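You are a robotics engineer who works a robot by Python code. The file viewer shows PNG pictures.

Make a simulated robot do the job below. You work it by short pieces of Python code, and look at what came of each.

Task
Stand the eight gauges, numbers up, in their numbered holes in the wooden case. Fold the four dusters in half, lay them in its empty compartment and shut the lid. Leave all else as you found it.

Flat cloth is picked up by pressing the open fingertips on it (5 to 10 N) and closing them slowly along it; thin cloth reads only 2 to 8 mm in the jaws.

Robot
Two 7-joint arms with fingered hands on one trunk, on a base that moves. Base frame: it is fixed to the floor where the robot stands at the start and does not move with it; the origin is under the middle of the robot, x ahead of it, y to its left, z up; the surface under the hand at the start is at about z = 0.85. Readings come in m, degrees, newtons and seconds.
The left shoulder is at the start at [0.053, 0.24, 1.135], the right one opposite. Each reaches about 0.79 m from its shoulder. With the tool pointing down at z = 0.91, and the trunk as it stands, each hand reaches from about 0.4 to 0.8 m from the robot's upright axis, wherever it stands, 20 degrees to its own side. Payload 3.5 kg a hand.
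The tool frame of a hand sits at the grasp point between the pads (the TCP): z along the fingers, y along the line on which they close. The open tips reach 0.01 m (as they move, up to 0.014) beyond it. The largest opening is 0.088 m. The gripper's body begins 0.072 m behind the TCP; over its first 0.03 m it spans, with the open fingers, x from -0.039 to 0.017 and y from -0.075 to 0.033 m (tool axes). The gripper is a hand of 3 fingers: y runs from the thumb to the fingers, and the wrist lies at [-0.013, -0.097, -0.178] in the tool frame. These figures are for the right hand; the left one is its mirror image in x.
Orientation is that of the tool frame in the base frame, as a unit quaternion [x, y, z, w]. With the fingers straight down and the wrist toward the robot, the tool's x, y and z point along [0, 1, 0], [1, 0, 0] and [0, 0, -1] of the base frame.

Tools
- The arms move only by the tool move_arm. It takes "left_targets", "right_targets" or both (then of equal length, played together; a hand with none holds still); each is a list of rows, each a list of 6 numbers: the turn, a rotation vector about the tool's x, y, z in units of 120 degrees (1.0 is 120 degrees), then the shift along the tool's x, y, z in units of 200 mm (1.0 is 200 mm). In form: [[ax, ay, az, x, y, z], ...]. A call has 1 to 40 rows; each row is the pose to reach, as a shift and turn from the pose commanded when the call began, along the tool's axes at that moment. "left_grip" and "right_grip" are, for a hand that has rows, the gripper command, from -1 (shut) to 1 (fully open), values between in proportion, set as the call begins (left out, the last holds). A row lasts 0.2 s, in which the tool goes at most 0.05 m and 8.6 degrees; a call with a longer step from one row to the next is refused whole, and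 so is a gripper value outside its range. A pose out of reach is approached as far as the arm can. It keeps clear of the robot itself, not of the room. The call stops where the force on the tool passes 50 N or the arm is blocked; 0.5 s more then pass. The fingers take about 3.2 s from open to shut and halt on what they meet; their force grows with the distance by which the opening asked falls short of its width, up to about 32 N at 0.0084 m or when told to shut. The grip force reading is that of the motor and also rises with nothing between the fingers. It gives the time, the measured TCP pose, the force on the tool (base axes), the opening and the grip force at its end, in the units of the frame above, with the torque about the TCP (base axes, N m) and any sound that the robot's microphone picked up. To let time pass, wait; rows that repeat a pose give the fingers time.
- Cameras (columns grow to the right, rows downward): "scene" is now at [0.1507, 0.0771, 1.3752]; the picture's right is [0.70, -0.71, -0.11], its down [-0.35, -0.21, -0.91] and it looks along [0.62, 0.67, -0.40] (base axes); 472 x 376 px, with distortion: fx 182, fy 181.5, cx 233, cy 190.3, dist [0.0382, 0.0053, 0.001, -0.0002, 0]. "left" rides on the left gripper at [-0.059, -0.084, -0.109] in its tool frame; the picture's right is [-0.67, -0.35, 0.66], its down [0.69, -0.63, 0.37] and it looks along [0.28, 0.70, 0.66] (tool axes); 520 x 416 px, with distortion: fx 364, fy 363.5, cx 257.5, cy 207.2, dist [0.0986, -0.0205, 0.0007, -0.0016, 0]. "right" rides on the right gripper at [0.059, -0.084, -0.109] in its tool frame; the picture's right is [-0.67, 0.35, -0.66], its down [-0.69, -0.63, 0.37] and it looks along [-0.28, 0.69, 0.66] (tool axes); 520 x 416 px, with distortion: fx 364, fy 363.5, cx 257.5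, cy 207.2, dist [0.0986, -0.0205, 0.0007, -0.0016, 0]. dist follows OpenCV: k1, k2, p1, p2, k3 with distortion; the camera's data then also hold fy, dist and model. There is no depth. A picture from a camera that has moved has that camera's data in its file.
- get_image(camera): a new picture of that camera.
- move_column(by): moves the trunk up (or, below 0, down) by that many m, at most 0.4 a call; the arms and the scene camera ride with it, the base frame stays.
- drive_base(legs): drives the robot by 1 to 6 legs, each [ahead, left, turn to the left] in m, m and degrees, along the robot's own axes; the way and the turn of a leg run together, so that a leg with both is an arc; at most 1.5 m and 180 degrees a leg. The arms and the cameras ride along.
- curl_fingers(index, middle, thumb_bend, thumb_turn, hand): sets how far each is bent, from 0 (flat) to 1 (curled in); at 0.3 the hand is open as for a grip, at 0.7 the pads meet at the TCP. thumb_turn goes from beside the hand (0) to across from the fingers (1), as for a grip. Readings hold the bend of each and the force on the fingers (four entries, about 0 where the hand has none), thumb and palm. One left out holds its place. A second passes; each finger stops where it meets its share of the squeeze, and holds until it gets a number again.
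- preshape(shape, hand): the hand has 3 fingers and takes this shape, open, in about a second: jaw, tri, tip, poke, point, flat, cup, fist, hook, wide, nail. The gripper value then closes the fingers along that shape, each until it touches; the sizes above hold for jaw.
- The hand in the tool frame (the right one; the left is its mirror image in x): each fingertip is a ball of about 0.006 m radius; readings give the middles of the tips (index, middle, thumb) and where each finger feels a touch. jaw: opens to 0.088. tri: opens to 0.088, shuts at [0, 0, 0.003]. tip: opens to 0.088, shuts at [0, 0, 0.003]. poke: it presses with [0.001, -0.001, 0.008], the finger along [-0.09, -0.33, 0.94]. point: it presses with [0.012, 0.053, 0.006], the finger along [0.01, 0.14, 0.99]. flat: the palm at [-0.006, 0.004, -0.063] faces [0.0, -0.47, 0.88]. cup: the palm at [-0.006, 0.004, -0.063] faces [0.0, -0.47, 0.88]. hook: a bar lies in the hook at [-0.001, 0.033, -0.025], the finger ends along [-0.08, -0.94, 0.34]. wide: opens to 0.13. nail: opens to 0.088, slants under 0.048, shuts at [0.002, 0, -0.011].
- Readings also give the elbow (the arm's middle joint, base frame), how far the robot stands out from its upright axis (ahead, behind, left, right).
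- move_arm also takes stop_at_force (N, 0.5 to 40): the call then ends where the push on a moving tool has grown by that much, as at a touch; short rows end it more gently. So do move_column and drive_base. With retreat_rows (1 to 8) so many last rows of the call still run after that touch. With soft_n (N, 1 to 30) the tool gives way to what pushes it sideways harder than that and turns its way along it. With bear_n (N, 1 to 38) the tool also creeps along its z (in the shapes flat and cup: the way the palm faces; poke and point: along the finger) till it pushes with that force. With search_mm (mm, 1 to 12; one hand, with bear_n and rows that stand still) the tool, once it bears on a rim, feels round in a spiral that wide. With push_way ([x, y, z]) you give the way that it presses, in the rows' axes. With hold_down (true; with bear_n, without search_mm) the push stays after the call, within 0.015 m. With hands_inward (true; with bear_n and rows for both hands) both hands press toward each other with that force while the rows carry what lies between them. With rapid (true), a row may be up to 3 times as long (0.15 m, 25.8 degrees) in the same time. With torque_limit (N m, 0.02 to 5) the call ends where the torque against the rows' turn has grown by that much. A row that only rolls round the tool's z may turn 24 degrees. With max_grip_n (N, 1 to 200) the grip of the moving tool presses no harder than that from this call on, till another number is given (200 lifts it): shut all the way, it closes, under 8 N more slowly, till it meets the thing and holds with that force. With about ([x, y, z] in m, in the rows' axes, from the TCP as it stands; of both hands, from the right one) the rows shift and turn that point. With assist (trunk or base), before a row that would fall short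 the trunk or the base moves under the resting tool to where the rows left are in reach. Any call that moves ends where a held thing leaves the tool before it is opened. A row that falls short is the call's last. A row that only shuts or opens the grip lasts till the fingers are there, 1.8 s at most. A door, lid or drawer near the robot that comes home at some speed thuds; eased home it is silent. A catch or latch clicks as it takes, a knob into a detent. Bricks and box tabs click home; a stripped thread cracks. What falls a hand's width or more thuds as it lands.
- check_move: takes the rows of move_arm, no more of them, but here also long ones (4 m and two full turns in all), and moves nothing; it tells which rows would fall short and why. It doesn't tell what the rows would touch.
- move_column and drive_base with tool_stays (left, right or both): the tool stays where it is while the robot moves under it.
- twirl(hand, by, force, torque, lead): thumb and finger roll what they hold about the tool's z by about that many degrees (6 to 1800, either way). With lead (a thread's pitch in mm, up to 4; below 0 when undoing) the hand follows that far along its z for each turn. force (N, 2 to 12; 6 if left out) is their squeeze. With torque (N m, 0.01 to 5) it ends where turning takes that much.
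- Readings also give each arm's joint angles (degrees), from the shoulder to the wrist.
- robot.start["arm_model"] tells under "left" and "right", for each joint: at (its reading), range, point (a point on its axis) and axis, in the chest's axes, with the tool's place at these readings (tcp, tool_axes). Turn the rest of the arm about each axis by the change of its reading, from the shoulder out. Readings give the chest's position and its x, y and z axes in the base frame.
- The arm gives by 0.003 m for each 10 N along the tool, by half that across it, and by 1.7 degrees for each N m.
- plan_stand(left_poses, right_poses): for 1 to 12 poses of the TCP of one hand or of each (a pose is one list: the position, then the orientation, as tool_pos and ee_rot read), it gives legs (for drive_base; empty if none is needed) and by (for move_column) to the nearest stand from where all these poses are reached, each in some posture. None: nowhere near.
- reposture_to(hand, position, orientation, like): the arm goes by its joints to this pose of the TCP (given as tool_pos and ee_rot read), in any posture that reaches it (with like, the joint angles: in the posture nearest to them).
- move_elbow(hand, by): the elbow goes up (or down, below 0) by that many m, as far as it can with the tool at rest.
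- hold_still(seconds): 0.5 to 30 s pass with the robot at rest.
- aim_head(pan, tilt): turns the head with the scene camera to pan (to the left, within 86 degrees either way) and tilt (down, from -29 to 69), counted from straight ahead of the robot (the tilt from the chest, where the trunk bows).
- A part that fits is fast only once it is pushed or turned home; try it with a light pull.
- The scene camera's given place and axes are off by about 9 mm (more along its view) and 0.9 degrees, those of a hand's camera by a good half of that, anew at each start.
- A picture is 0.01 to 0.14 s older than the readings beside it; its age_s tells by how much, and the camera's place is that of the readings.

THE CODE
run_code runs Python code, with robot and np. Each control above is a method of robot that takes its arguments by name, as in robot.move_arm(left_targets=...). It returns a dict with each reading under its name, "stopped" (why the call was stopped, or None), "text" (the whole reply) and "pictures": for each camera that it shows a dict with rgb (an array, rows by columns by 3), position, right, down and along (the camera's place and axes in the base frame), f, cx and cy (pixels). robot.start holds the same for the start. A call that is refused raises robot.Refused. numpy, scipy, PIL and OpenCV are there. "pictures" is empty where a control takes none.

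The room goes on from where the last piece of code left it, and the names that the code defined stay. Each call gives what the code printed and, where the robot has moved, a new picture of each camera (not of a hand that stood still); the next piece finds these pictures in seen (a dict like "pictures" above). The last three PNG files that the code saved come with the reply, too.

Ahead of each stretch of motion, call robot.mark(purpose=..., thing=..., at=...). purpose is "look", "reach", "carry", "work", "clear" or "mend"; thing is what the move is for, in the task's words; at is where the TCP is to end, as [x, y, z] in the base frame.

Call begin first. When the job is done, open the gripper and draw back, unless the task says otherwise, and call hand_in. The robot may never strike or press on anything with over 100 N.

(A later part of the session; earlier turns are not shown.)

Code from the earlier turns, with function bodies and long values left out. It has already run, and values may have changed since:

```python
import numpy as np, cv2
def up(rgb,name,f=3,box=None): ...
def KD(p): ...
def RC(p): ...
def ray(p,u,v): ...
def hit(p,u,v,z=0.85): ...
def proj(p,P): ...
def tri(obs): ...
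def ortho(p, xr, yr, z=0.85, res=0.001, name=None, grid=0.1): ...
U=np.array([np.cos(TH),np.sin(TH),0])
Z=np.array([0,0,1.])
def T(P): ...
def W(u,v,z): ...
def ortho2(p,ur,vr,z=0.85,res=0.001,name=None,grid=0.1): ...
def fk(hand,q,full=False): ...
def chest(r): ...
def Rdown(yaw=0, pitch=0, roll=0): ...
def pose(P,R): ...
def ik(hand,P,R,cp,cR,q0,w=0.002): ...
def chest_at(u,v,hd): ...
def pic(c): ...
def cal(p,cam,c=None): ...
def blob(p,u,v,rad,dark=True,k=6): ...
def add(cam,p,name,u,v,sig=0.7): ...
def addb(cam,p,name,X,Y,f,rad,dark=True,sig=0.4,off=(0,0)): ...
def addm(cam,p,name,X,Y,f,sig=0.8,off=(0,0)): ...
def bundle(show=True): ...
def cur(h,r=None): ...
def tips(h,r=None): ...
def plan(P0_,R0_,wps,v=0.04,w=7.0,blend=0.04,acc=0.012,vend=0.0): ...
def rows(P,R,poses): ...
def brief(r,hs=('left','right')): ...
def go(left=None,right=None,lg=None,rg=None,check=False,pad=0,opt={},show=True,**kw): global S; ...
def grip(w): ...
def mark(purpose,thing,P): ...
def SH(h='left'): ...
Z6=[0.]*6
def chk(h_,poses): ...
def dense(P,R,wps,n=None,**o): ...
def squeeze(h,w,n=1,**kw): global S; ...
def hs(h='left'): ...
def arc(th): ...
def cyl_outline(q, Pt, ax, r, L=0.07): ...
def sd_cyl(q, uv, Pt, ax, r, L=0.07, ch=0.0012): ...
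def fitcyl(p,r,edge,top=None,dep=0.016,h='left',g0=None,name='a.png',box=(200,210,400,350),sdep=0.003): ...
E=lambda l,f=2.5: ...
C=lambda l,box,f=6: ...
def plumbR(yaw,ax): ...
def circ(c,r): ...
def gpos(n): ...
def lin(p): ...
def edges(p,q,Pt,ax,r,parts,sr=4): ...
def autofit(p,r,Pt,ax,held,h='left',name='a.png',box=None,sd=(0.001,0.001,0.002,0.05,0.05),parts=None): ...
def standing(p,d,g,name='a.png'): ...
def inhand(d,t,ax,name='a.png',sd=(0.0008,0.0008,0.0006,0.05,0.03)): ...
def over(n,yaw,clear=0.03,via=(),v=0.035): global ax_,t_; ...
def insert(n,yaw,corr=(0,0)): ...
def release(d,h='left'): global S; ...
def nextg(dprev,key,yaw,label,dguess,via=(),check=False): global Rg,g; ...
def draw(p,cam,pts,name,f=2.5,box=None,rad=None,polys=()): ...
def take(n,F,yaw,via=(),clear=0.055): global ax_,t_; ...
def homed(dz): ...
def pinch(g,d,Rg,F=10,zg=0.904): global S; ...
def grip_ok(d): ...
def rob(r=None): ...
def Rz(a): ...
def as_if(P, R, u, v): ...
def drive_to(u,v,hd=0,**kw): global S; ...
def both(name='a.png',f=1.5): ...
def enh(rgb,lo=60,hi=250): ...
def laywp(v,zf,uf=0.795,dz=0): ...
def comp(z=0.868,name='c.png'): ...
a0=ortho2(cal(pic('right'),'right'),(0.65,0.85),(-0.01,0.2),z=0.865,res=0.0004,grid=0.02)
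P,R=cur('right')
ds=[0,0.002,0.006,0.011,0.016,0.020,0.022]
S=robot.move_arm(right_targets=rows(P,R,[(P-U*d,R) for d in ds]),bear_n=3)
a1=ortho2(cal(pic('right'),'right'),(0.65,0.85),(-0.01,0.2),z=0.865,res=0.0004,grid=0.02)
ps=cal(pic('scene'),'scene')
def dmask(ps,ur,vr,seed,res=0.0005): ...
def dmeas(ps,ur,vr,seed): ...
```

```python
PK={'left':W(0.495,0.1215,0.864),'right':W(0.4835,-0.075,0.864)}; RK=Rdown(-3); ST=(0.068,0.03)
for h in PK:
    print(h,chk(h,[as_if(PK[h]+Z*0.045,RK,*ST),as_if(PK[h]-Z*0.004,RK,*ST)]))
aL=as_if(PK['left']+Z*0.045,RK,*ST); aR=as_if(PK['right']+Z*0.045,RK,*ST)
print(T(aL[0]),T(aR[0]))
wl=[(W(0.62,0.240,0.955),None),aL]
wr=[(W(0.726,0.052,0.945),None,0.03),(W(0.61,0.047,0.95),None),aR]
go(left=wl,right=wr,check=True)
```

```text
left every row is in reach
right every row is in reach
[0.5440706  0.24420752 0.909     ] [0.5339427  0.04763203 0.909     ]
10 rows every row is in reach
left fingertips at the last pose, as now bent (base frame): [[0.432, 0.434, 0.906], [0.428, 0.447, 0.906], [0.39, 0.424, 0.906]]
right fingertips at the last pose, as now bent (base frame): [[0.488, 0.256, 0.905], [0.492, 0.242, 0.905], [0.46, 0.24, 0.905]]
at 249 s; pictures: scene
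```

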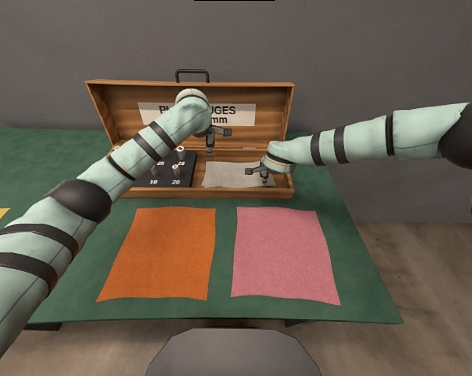

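```python
mark('reach','pink duster',PK['right'])
go(left=wl,right=wr,lg=grip(0.06),opt=dict(v=0.036,acc=0.01))
drive_to(*ST)
brief(S)
ps=cal(pic('scene'),'scene')
ortho2(ps,(0.33,0.88),(-0.15,0.33),z=0.8515,res=0.0006,grid=0.05,name='a.png')
both('b.png',1.3)
```

```text
t 252.0 stopped None base [0.0521, 0.1832, 22.7] chest [0.07, 0.1897, 1.1414]
left [0.5444 0.2441 0.9086] ypr [-2.6 -0.2 -0.4] F [ 0.3 -0.3  0.3] M [0.14, 0.12, 0.01] w 0.0608 g 0.1 ff [0.0, 0.0, 0.0, 0.0, 0.0, 0.0] q [55, 42, -50, 132, 78, -130, 122] elb [0.41 0.53 1.  ]
right [0.5335 0.0471 0.9082] ypr [-2.3  0.   0. ] F [ 0.5 -0.3  0.5] M [0.06, 0.08, -0.06] w 0.02 g 0.1 ff [0.1, 0.0, 0.0, 0.1, 0.1, 0.1] q [116, 50, -116, 136, -156, 82, -77] elb [ 0.46 -0.18  1.27]
>> ["left joints allow a turn about the tool's z of: [180.0, -20.0]", "right joints allow a turn about the tool's z of: [310.0, -200.0]"]
base [0.0713 0.0235 0.    ] -0.3 None
t 253.9 stopped None base [0.057, 0.0488, 22.0] chest [0.0718, 0.0562, 1.1414]
left [0.4959 0.1169 0.9089] ypr [-3.  -0.2 -0.4] F [0.6 0.1 1. ] M [0.04, 0.07, -0.02] w 0.0608 g 0.1 ff [0.0, 0.0, 0.1, 0.1, 0.1, 0.0] q [55, 42, -50, 132, 78, -130, 122] elb [0.37 0.41 1.  ]
right [ 0.4841 -0.0802  0.9083] ypr [-2.7 -0.  -0.2] F [ 0.  -0.7  1. ] M [-0.01, 0.05, -0.19] w 0.02 g 0.1 ff [0.0, 0.0, 0.0, 0.0, 0.0, 0.0] q [116, 50, -116, 135, -156, 82, -77] elb [ 0.41 -0.31  1.27]
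at 254 s; pictures: scene, right, left, a.png, b.png
```

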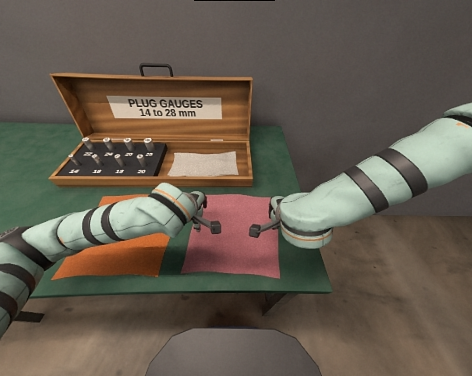

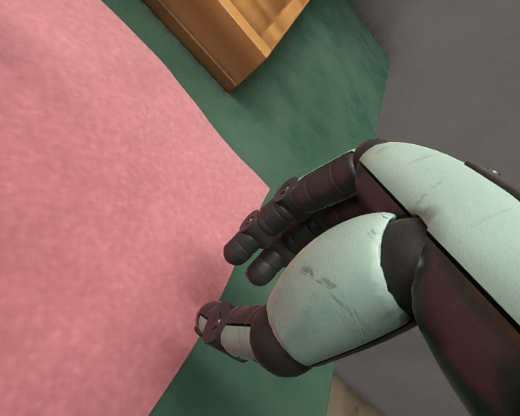

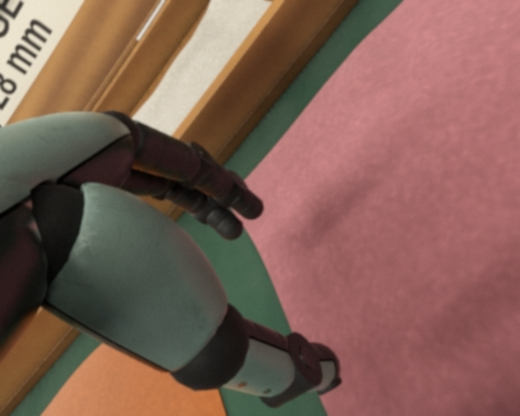

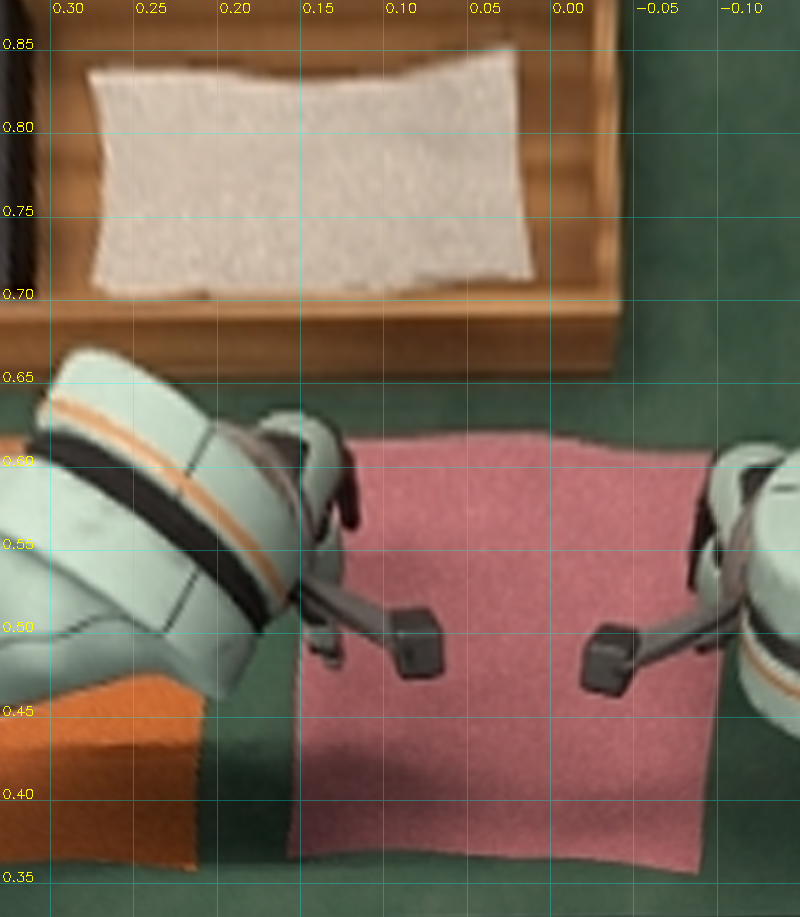

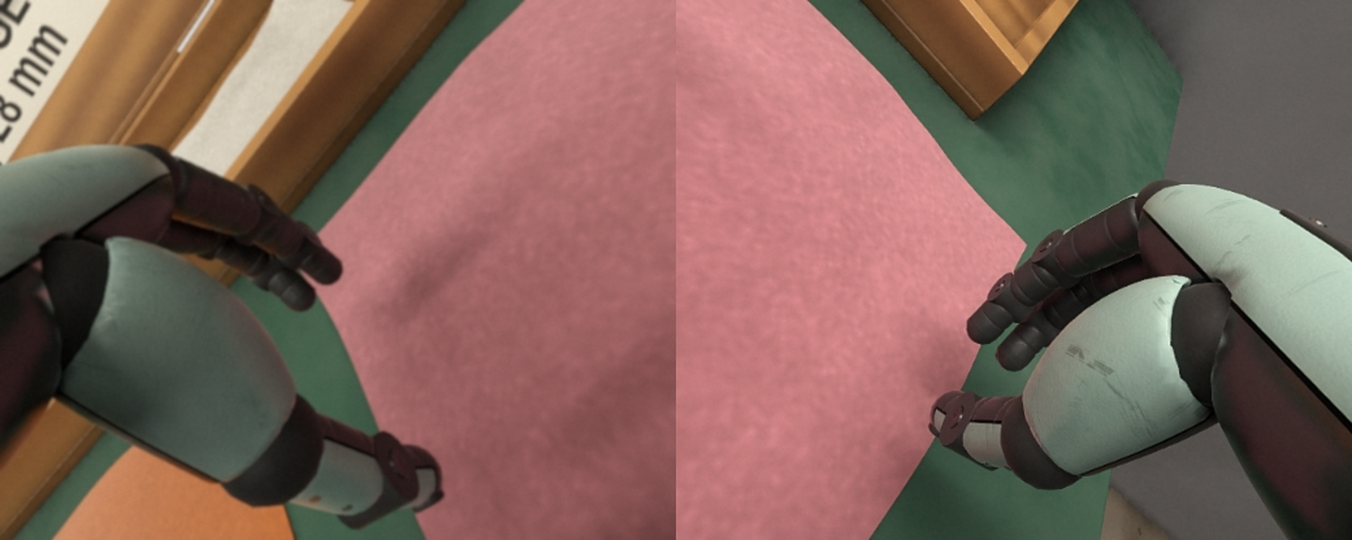

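```python
def setdown(PK,RK,lg=None,rg=None):
    global S
    go(left=[(PK['left'],RK)],right=[(PK['right'],RK)],lg=lg,rg=rg,opt=dict(v=0.012,acc=0.004),show=False)
    S=robot.move_arm(left_targets=[Z6]*5,right_targets=[Z6]*5,bear_n=10); brief(S)
def gather(w=0.028,n=6):
    global S
    S=robot.move_arm(left_targets=[Z6]*n,right_targets=[Z6]*n,left_grip=grip(w),right_grip=grip(w),bear_n=10); brief(S)
setdown(PK,RK,rg=grip(0.06))
print(S['left_fingertips'],S['right_fingertips'])
both('b.png',1.3)
```

```text
t 257.2 stopped None base [0.057, 0.049, 22.0] chest [0.0699, 0.056, 1.1416]
left [0.4945 0.122  0.8602] ypr [-2.9 -0.2  0.3] F [ 1.2  1.9 11.1] M [-0.01, -0.1, -0.18] w 0.0608 g 0.1 ff [0.0, 0.0, 0.0, 0.0, 0.0, 0.0] q [48, 41, -53, 130, 64, -121, 114] elb [0.34 0.41 0.97]
right [ 0.4835 -0.0742  0.8598] ypr [-3.1 -0.4 -0.1] F [0.6 0.6 9.9] M [-0.01, -0.27, -0.06] w 0.0582 g 0.1 ff [0.0, 0.0, 0.0, 0.0, 0.0, 0.0] q [110, 44, -118, 131, -164, 83, -72] elb [ 0.43 -0.29  1.23]
>> ["left joints allow a turn about the tool's z of: [320.0, -20.0]", "right joints allow a turn about the tool's z of: [310.0, 0.0]"]
[[-0.0056, 0.036, 0.0025], [0.0085, 0.0368, 0.0031], [0.0, -0.0371, 0.0031]] [[0.0048, 0.0349, 0.0021], [-0.0084, 0.0352, 0.0026], [-0.0004, -0.0357, 0.0015]]
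at 257 s; pictures: scene, right, left, b.png
```

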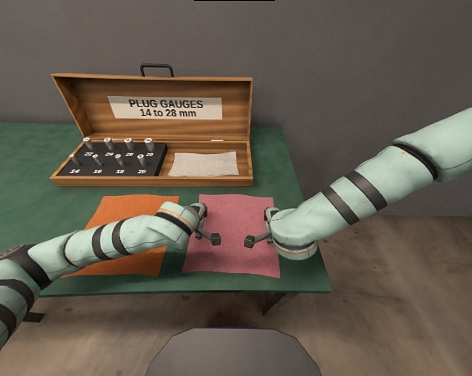

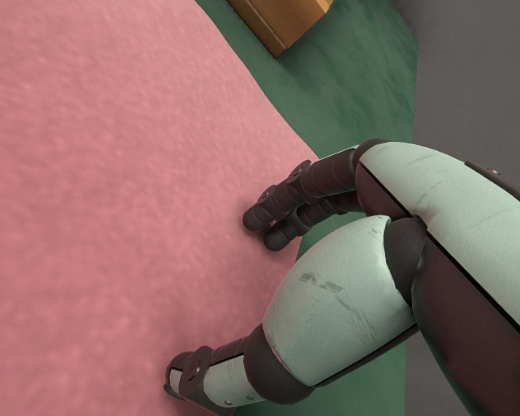

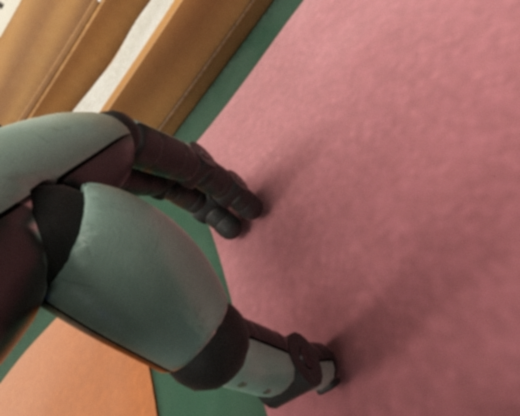

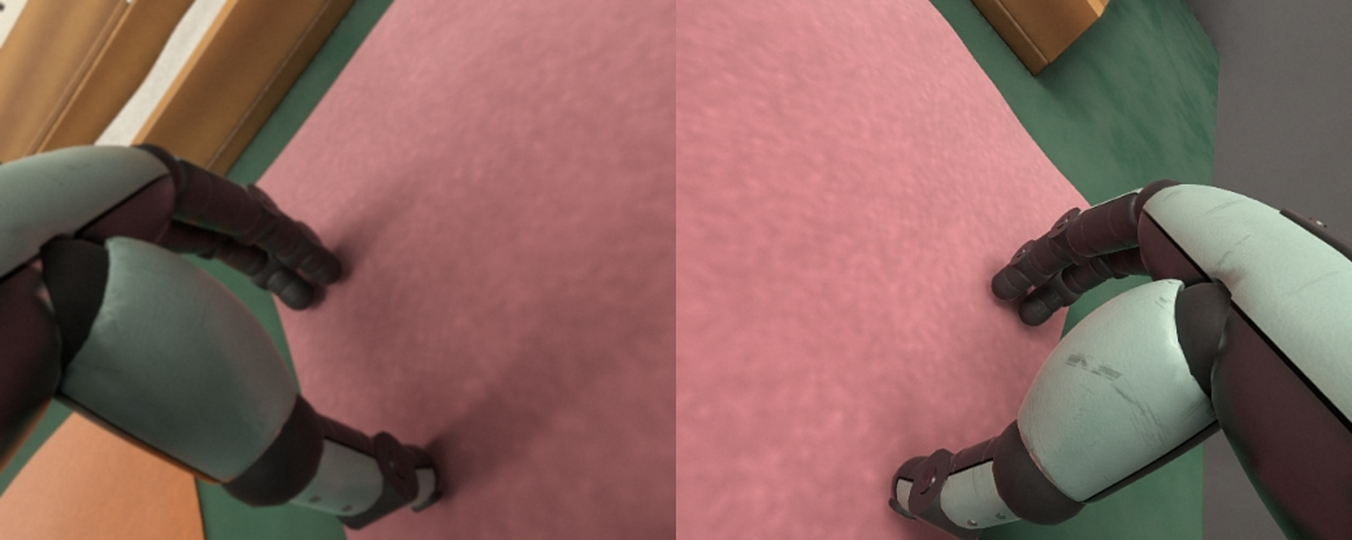

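```python
gather(0.028,6)
both('b.png',1.3)
```

```text
t 259.7 stopped None base [0.057, 0.049, 22.0] chest [0.0712, 0.0563, 1.1415]
left [0.4961 0.122  0.8594] ypr [-2.9 -0.3  0.3] F [ 4.5  1.3 10.6] M [-0.03, -0.18, -0.23] w 0.02 g 1.3 ff [0.0, 0.1, 0.0, 0.1, 0.0, 0.1] q [48, 41, -53, 130, 64, -121, 114] elb [0.34 0.41 0.97]
right [ 0.485  -0.074   0.8597] ypr [-3.1 -0.7  0.1] F [ 5.9 -1.4 12.2] M [-0.03, -0.22, -0.07] w 0.0252 g 1.4 ff [0.0, 0.0, 0.0, 0.0, 0.1, 0.0] q [110, 44, -119, 131, -165, 84, -72] elb [ 0.43 -0.29  1.23]
>> ["left joints allow a turn about the tool's z of: [320.0, -20.0]", "right joints allow a turn about the tool's z of: [310.0, 0.0]"]
at 260 s; pictures: scene, right, left, b.png
```

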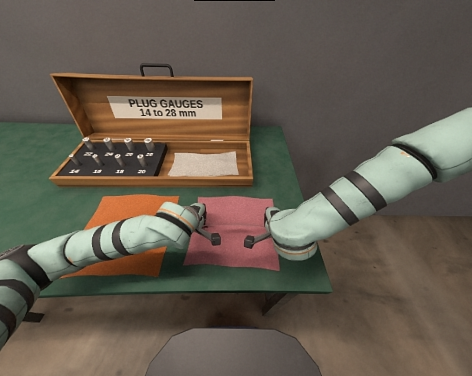

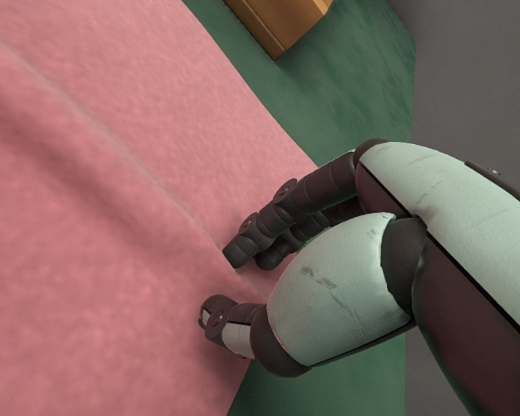

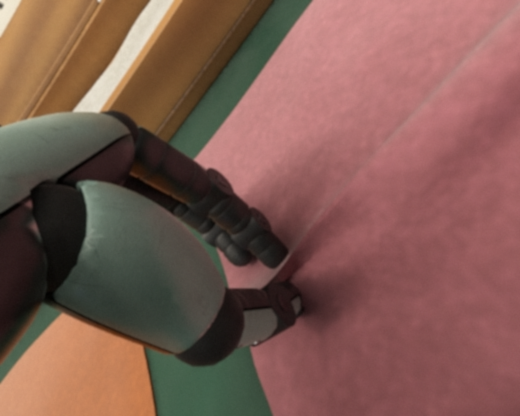

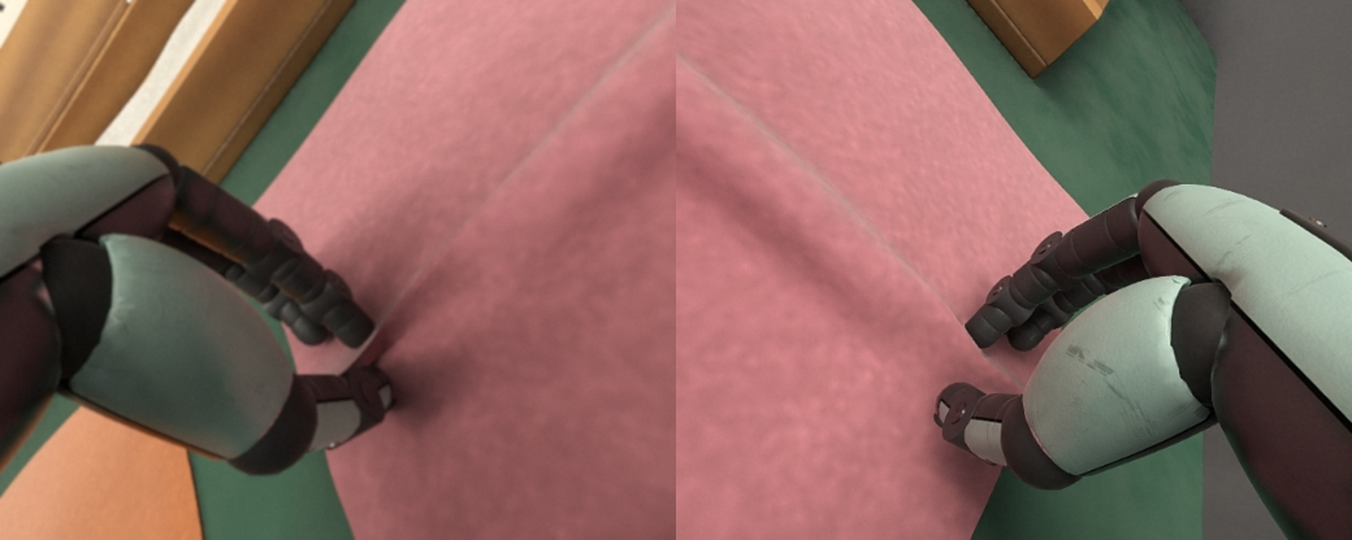

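```python
S=robot.move_arm(left_targets=[Z6]*5,right_targets=[Z6]*5,left_grip=-1,right_grip=-1,bear_n=10,max_grip_n=13); brief(S)
print(S['left_fingertips'],S['right_fingertips'])
ps=cal(pic('scene'),'scene')
ortho2(ps,(0.33,0.65),(-0.15,0.2),z=0.8515,res=0.0005,grid=0.05,name='a.png')
both('b.png',1.4)
```

```text
t 261.4 stopped None base [0.057, 0.049, 22.0] chest [0.0717, 0.0567, 1.1415]
left [0.4966 0.1225 0.8597] ypr [-2.8 -0.3  0.1] F [ 4.5  3.6 11.3] M [-0.02, -0.15, 0.01] w 0.0088 g 13.3 ff [0.0, 0.1, 0.1, 0.0, 0.0, 0.0] q [48, 42, -53, 130, 64, -121, 114] elb [0.34 0.41 0.97]
right [ 0.4856 -0.074   0.8589] ypr [-3.1 -0.6  0. ] F [ 6.  -1.2  8.6] M [-0.01, -0.21, -0.14] w 0.0156 g 13.1 ff [0.0, 0.1, 0.0, 0.0, 0.0, 0.0] q [110, 44, -119, 131, -165, 84, -72] elb [ 0.43 -0.29  1.23]
>> ["left joints allow a turn about the tool's z of: [320.0, -20.0]", "right joints allow a turn about the tool's z of: [310.0, 0.0]"]
[[-0.0061, 0.0043, 0.003], [0.0091, 0.0093, 0.0003], [0.0005, -0.0086, 0.0014]] [[0.0052, 0.0068, 0.0022], [-0.0098, 0.0171, 0.002], [0.0001, -0.0047, -0.0002]]
at 262 s; pictures: scene, right, left, a.png, b.png
```

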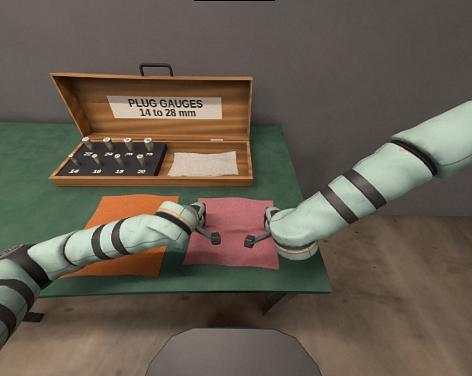

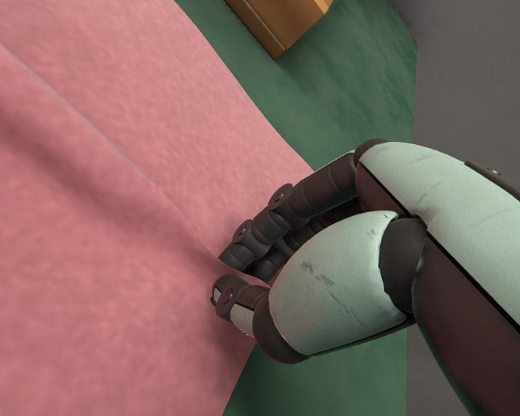

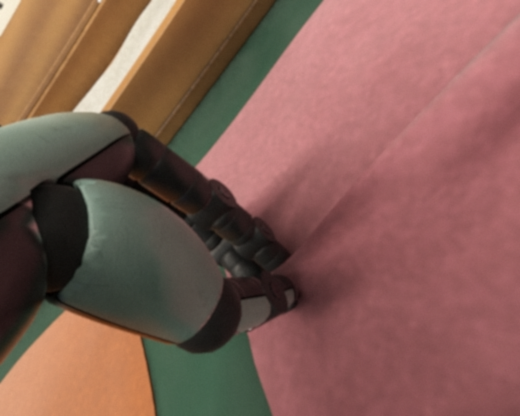

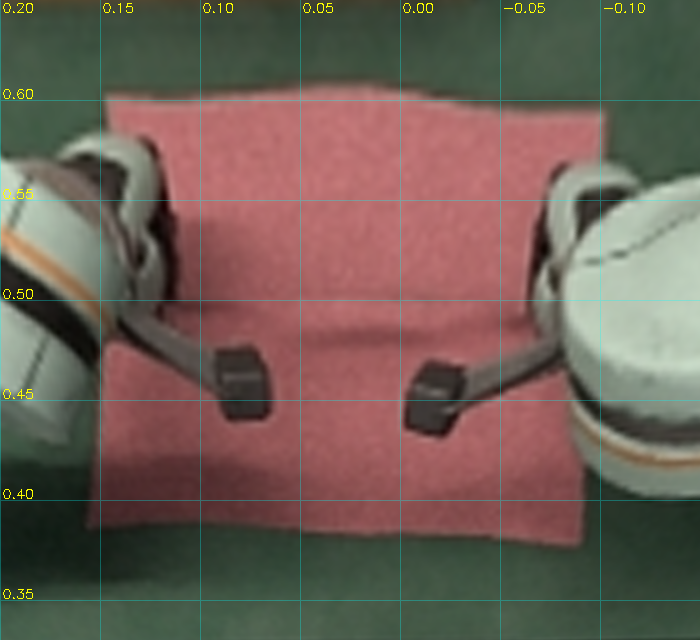

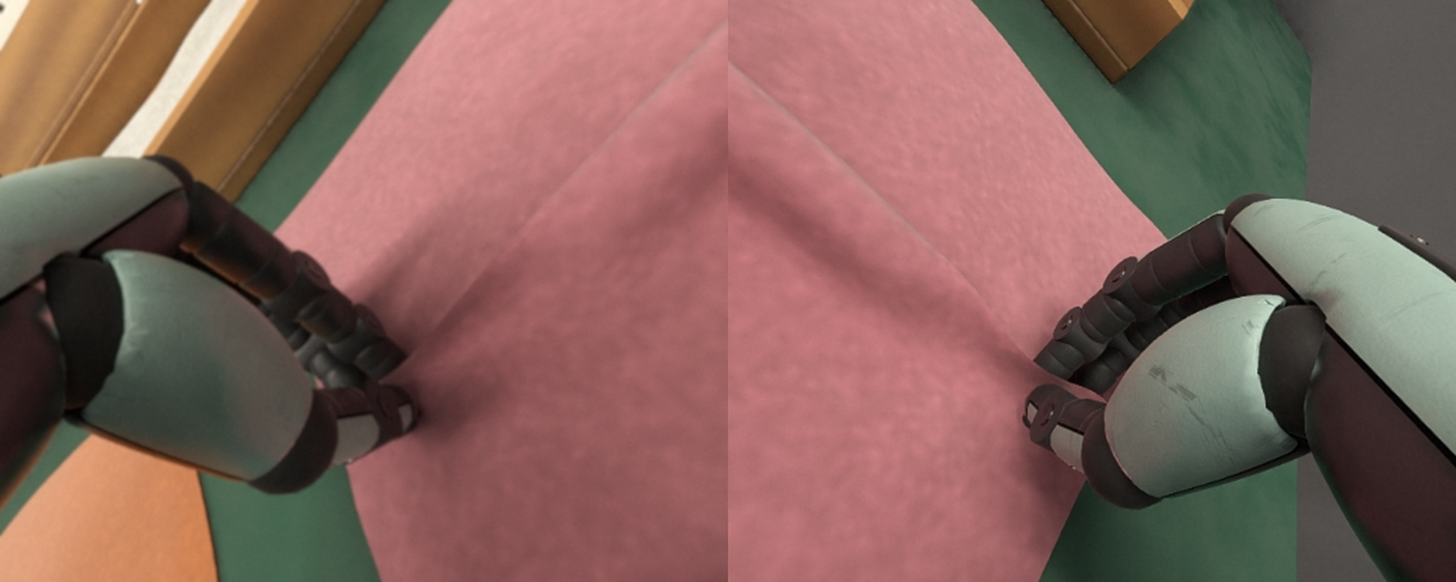

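```python
mark('work','pink duster',W(0.49,-0.074,1.0))
PL,RL=cur('left'); PR,RR=cur('right')
PL=PK['left']+U*0.001; PR=PK['right']+U*0.001
go(left=[(PL+Z*0.004,RK,0.003),(PL+Z*0.04,RK,0.008)],right=[(PR+Z*0.004,RK,0.003),(PR+Z*0.04,RK,0.008)],opt=dict(v=0.008,acc=0.003,blend=0.002,vend=0.004))
print(S['left_fingertips'],S['right_fingertips'])
both('b.png',1.4)
```

```text
t 264.0 stopped None base [0.057, 0.049, 22.0] chest [0.072, 0.0565, 1.1409]
left [0.4946 0.1202 0.9   ] ypr [-2.9  0.1  0.1] F [-1.  -2.6 -1.9] M [0.22, -0.18, -0.13] w 0.0 g 13.4 ff [0.0, 0.1, 0.1, 0.0, 0.0, 0.1] q [53, 42, -50, 132, 76, -130, 121] elb [0.36 0.41 0.99]
right [ 0.4825 -0.0756  0.9   ] ypr [-3.1  0.7  0. ] F [ 2.3  2.3 -1. ] M [0.01, 0.25, -0.4] w 0.007 g 13.2 ff [0.0, 0.0, 0.1, 0.0, 0.0, 0.0] q [118, 47, -118, 135, -156, 79, -73] elb [ 0.41 -0.3   1.27]
>> ["left joints allow a turn about the tool's z of: [320.0, -20.0]", "right joints allow a turn about the tool's z of: [310.0, -200.0]"]
[[-0.006, 0.0018, 0.004], [0.0082, 0.0071, 0.0021], [0.0016, -0.0067, 0.0026]] [[0.0038, 0.0072, 0.0029], [-0.0095, 0.0084, 0.0023], [0.0, -0.0048, 0.0015]]
at 264 s; pictures: scene, right, left, b.png
```

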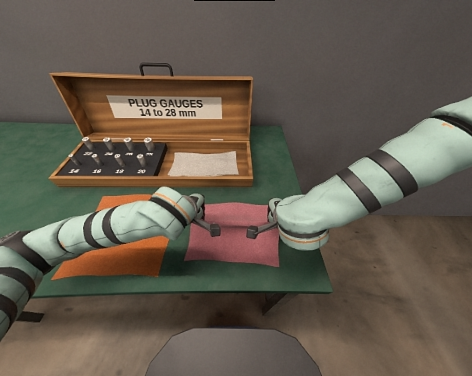

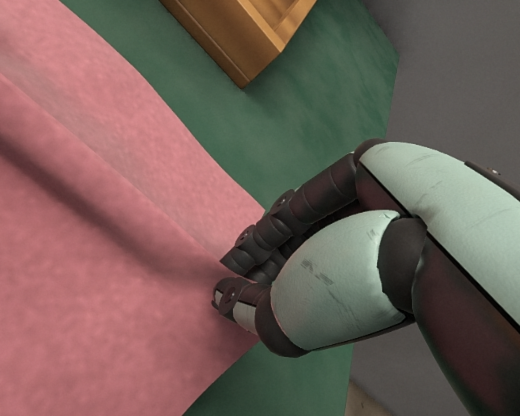

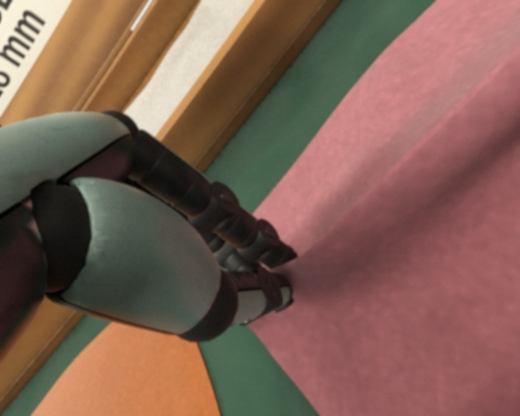

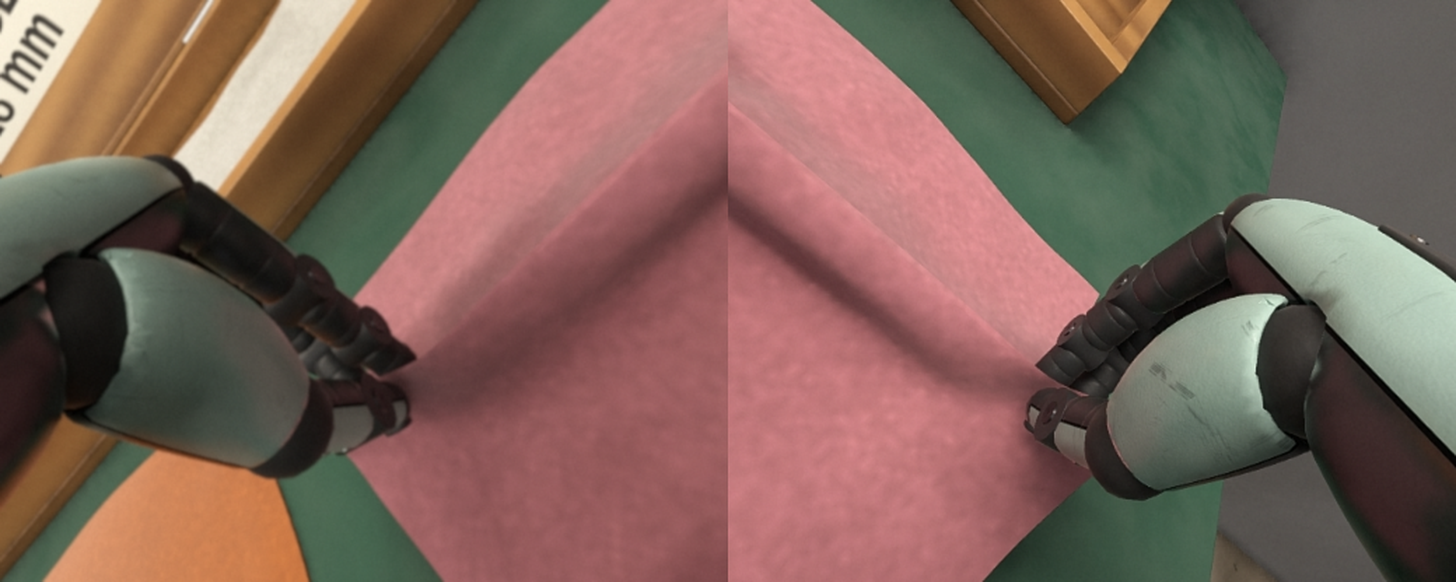

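```python
SP=0.194
go(left=[(W(0.50,0.0235+SP/2,1.005),Rdown(0))],right=[(W(0.50,0.0235-SP/2,1.005),Rdown(0))],opt=dict(v=0.016,acc=0.004))
print(S['left_fingertips'],S['right_fingertips'])
both('b.png',1.4); up(pic('scene')['rgb'],'a.png',4,(130,140,340,300))
```

```text
t 267.0 stopped None base [0.057, 0.049, 22.0] chest [0.072, 0.0564, 1.1415]
left [0.5006 0.1205 1.005 ] ypr [-0.5  0.3 -0.2] F [-0.4 -1.9 -1.2] M [0.0, -0.13, -0.25] w 0.0 g 13.1 ff [0.1, 0.0, 0.1, 0.1, 0.0, 0.0] q [74, 48, -48, 133, 105, -138, 137] elb [0.41 0.41 1.1 ]
right [ 0.4998 -0.0735  1.0054] ypr [ 0.1 -0.1 -0.1] F [ 1.1  0.6 -0.6] M [0.1, 0.06, -0.07] w 0.007 g 12.7 ff [0.1, 0.1, 0.0, 0.0, 0.0, 0.0] q [131, 58, -112, 134, -134, 74, -91] elb [ 0.36 -0.33  1.33]
>> ["left joints allow a turn about the tool's z of: [140.0, -30.0]", "right joints allow a turn about the tool's z of: [290.0, -50.0]"]
[[-0.006, 0.0024, 0.0032], [0.0082, 0.0071, 0.0021], [0.0016, -0.0067, 0.0026]] [[0.0038, 0.0072, 0.0029], [-0.0095, 0.0084, 0.0023], [0.0, -0.0048, 0.0015]]
at 268 s; pictures: scene, right, left, b.png, a.png
```

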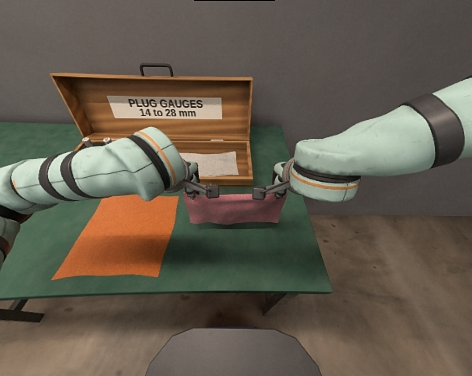

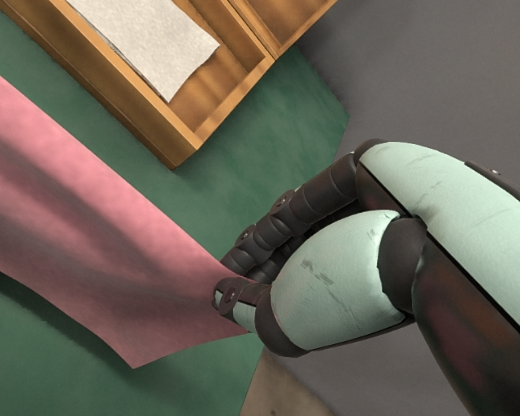

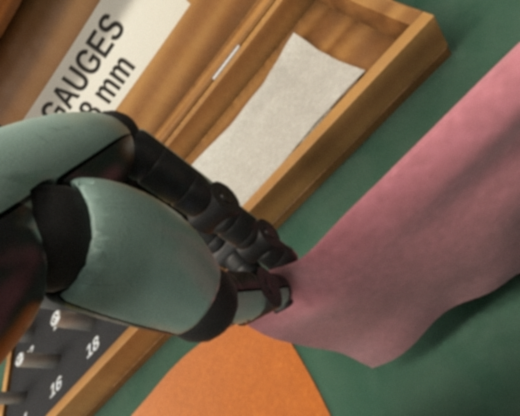

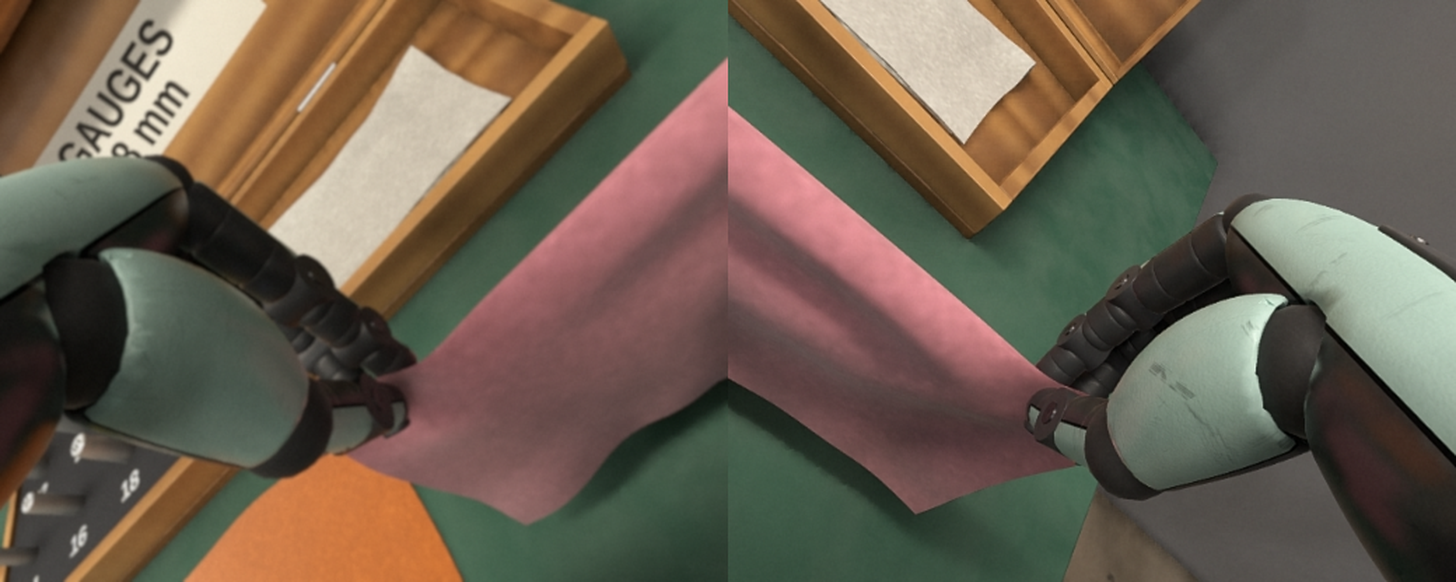

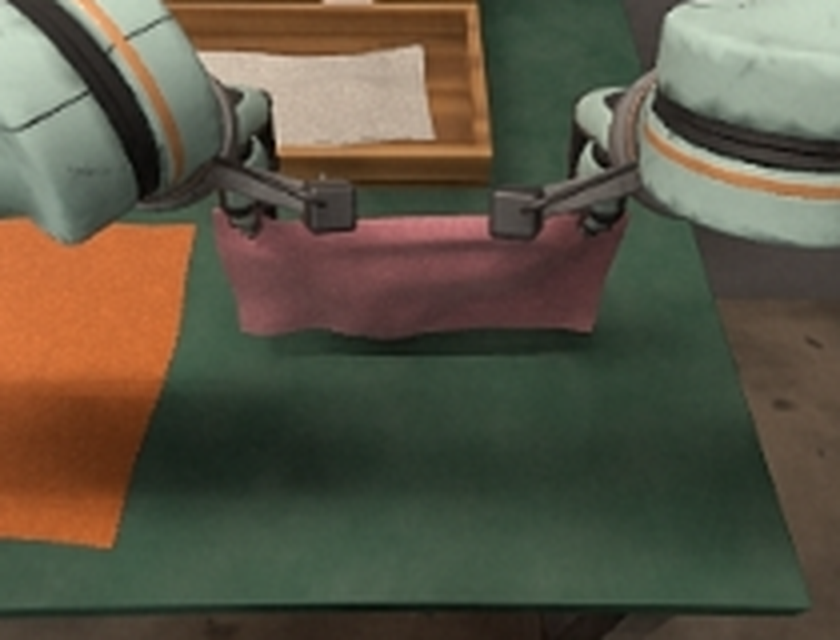

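```python
mark('carry','pink duster',W(0.797,0.141-SP/2,0.884))
drive_to(0.114,0.141)
brief(S)
wl=laywp(0.141+SP/2,0.884,0.797); wr=laywp(0.141-SP/2,0.884,0.797)
go(left=wl,right=wr,opt=dict(v=0.025,acc=0.005,blend=0.03),check=True)
up(pic('scene')['rgb'],'a.png',4,(130,110,340,300))
```

```text
base [0.1094 0.1424 0.    ] 0.1 None
t 269.6 stopped None base [0.0472, 0.1733, 22.4] chest [0.0675, 0.1823, 1.1414]
left [0.5435 0.2412 1.0039] ypr [-0.3  0.4 -0.4] F [-0.6 -2.6  1. ] M [0.15, 0.09, 0.09] w 0.0 g 14.2 ff [0.0, 0.0, 0.0, 0.1, 0.0, 0.0] q [74, 48, -48, 133, 105, -138, 137] elb [0.44 0.53 1.1 ]
right [0.544  0.0472 1.0047] ypr [ 0.4 -0.  -0.2] F [ 0.9 -0.1  0. ] M [0.21, 0.0, -0.03] w 0.007 g 13.1 ff [0.1, 0.1, 0.1, 0.1, 0.0, 0.0] q [131, 58, -112, 134, -134, 74, -91] elb [ 0.41 -0.21  1.33]
22 rows every row is in reach
left fingertips at the last pose, as now bent (base frame): [[0.651, 0.517, 0.882], [0.65, 0.532, 0.883], [0.64, 0.521, 0.883]]
right fingertips at the last pose, as now bent (base frame): [[0.726, 0.348, 0.882], [0.732, 0.337, 0.883], [0.716, 0.34, 0.884]]
at 270 s; pictures: scene, right, left, a.png
```

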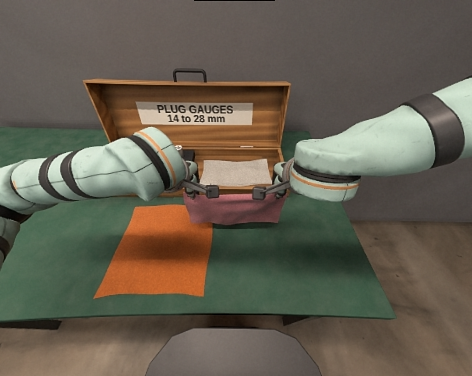

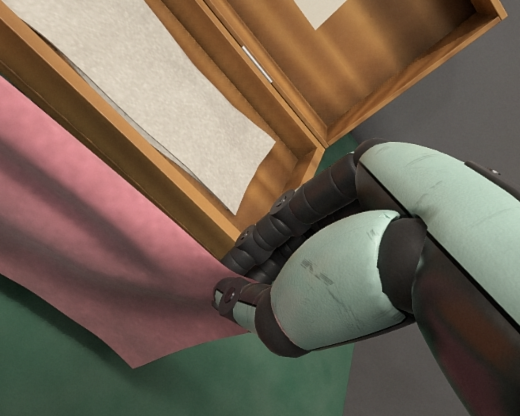

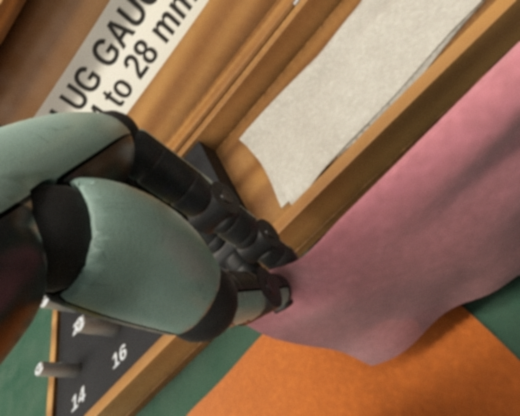

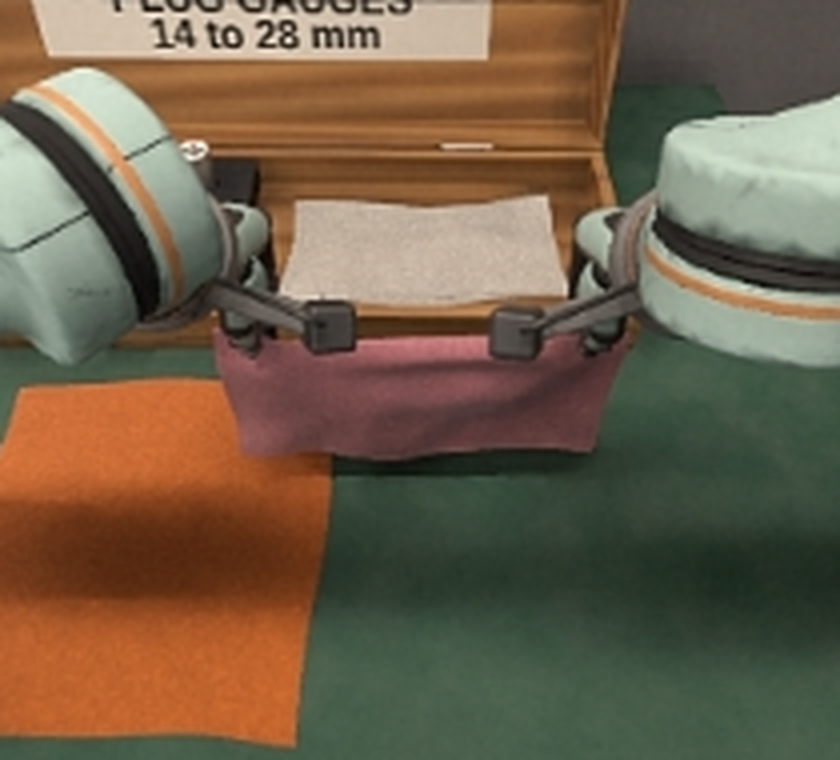

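```python
go(left=wl,right=wr,opt=dict(v=0.025,acc=0.005,blend=0.03))
comp(0.872,'c.png'); both('b.png',1.4)
```

```text
t 275.1 stopped None base [0.0472, 0.1731, 22.4] chest [0.0688, 0.1802, 1.1409]
left [0.7969 0.2361 0.885 ] ypr [-0.1 -0.1  0.1] F [-1.1 -1.8  1.4] M [-0.01, -0.02, 0.11] w 0.0 g 13.1 ff [0.0, 0.0, 0.0, 0.0, 0.0, 0.0] q [71, 24, -42, 63, 56, -85, 67] elb [0.46 0.42 1.03]
right [0.7969 0.0421 0.8844] ypr [-0.1 -0.   0.4] F [-0.1  1.1 -0.4] M [0.14, -0.05, -0.06] w 0.007 g 13.1 ff [0.0, 0.0, 0.1, 0.0, 0.1, 0.0] q [103, 34, -110, 65, -117, 48, -123] elb [ 0.49 -0.13  1.18]
>> ["left joints allow a turn about the tool's z of: [60.0, -50.0]", "right joints allow a turn about the tool's z of: [50.0, -20.0]"]
at 275 s; pictures: scene, right, left, c.png, b.png
```

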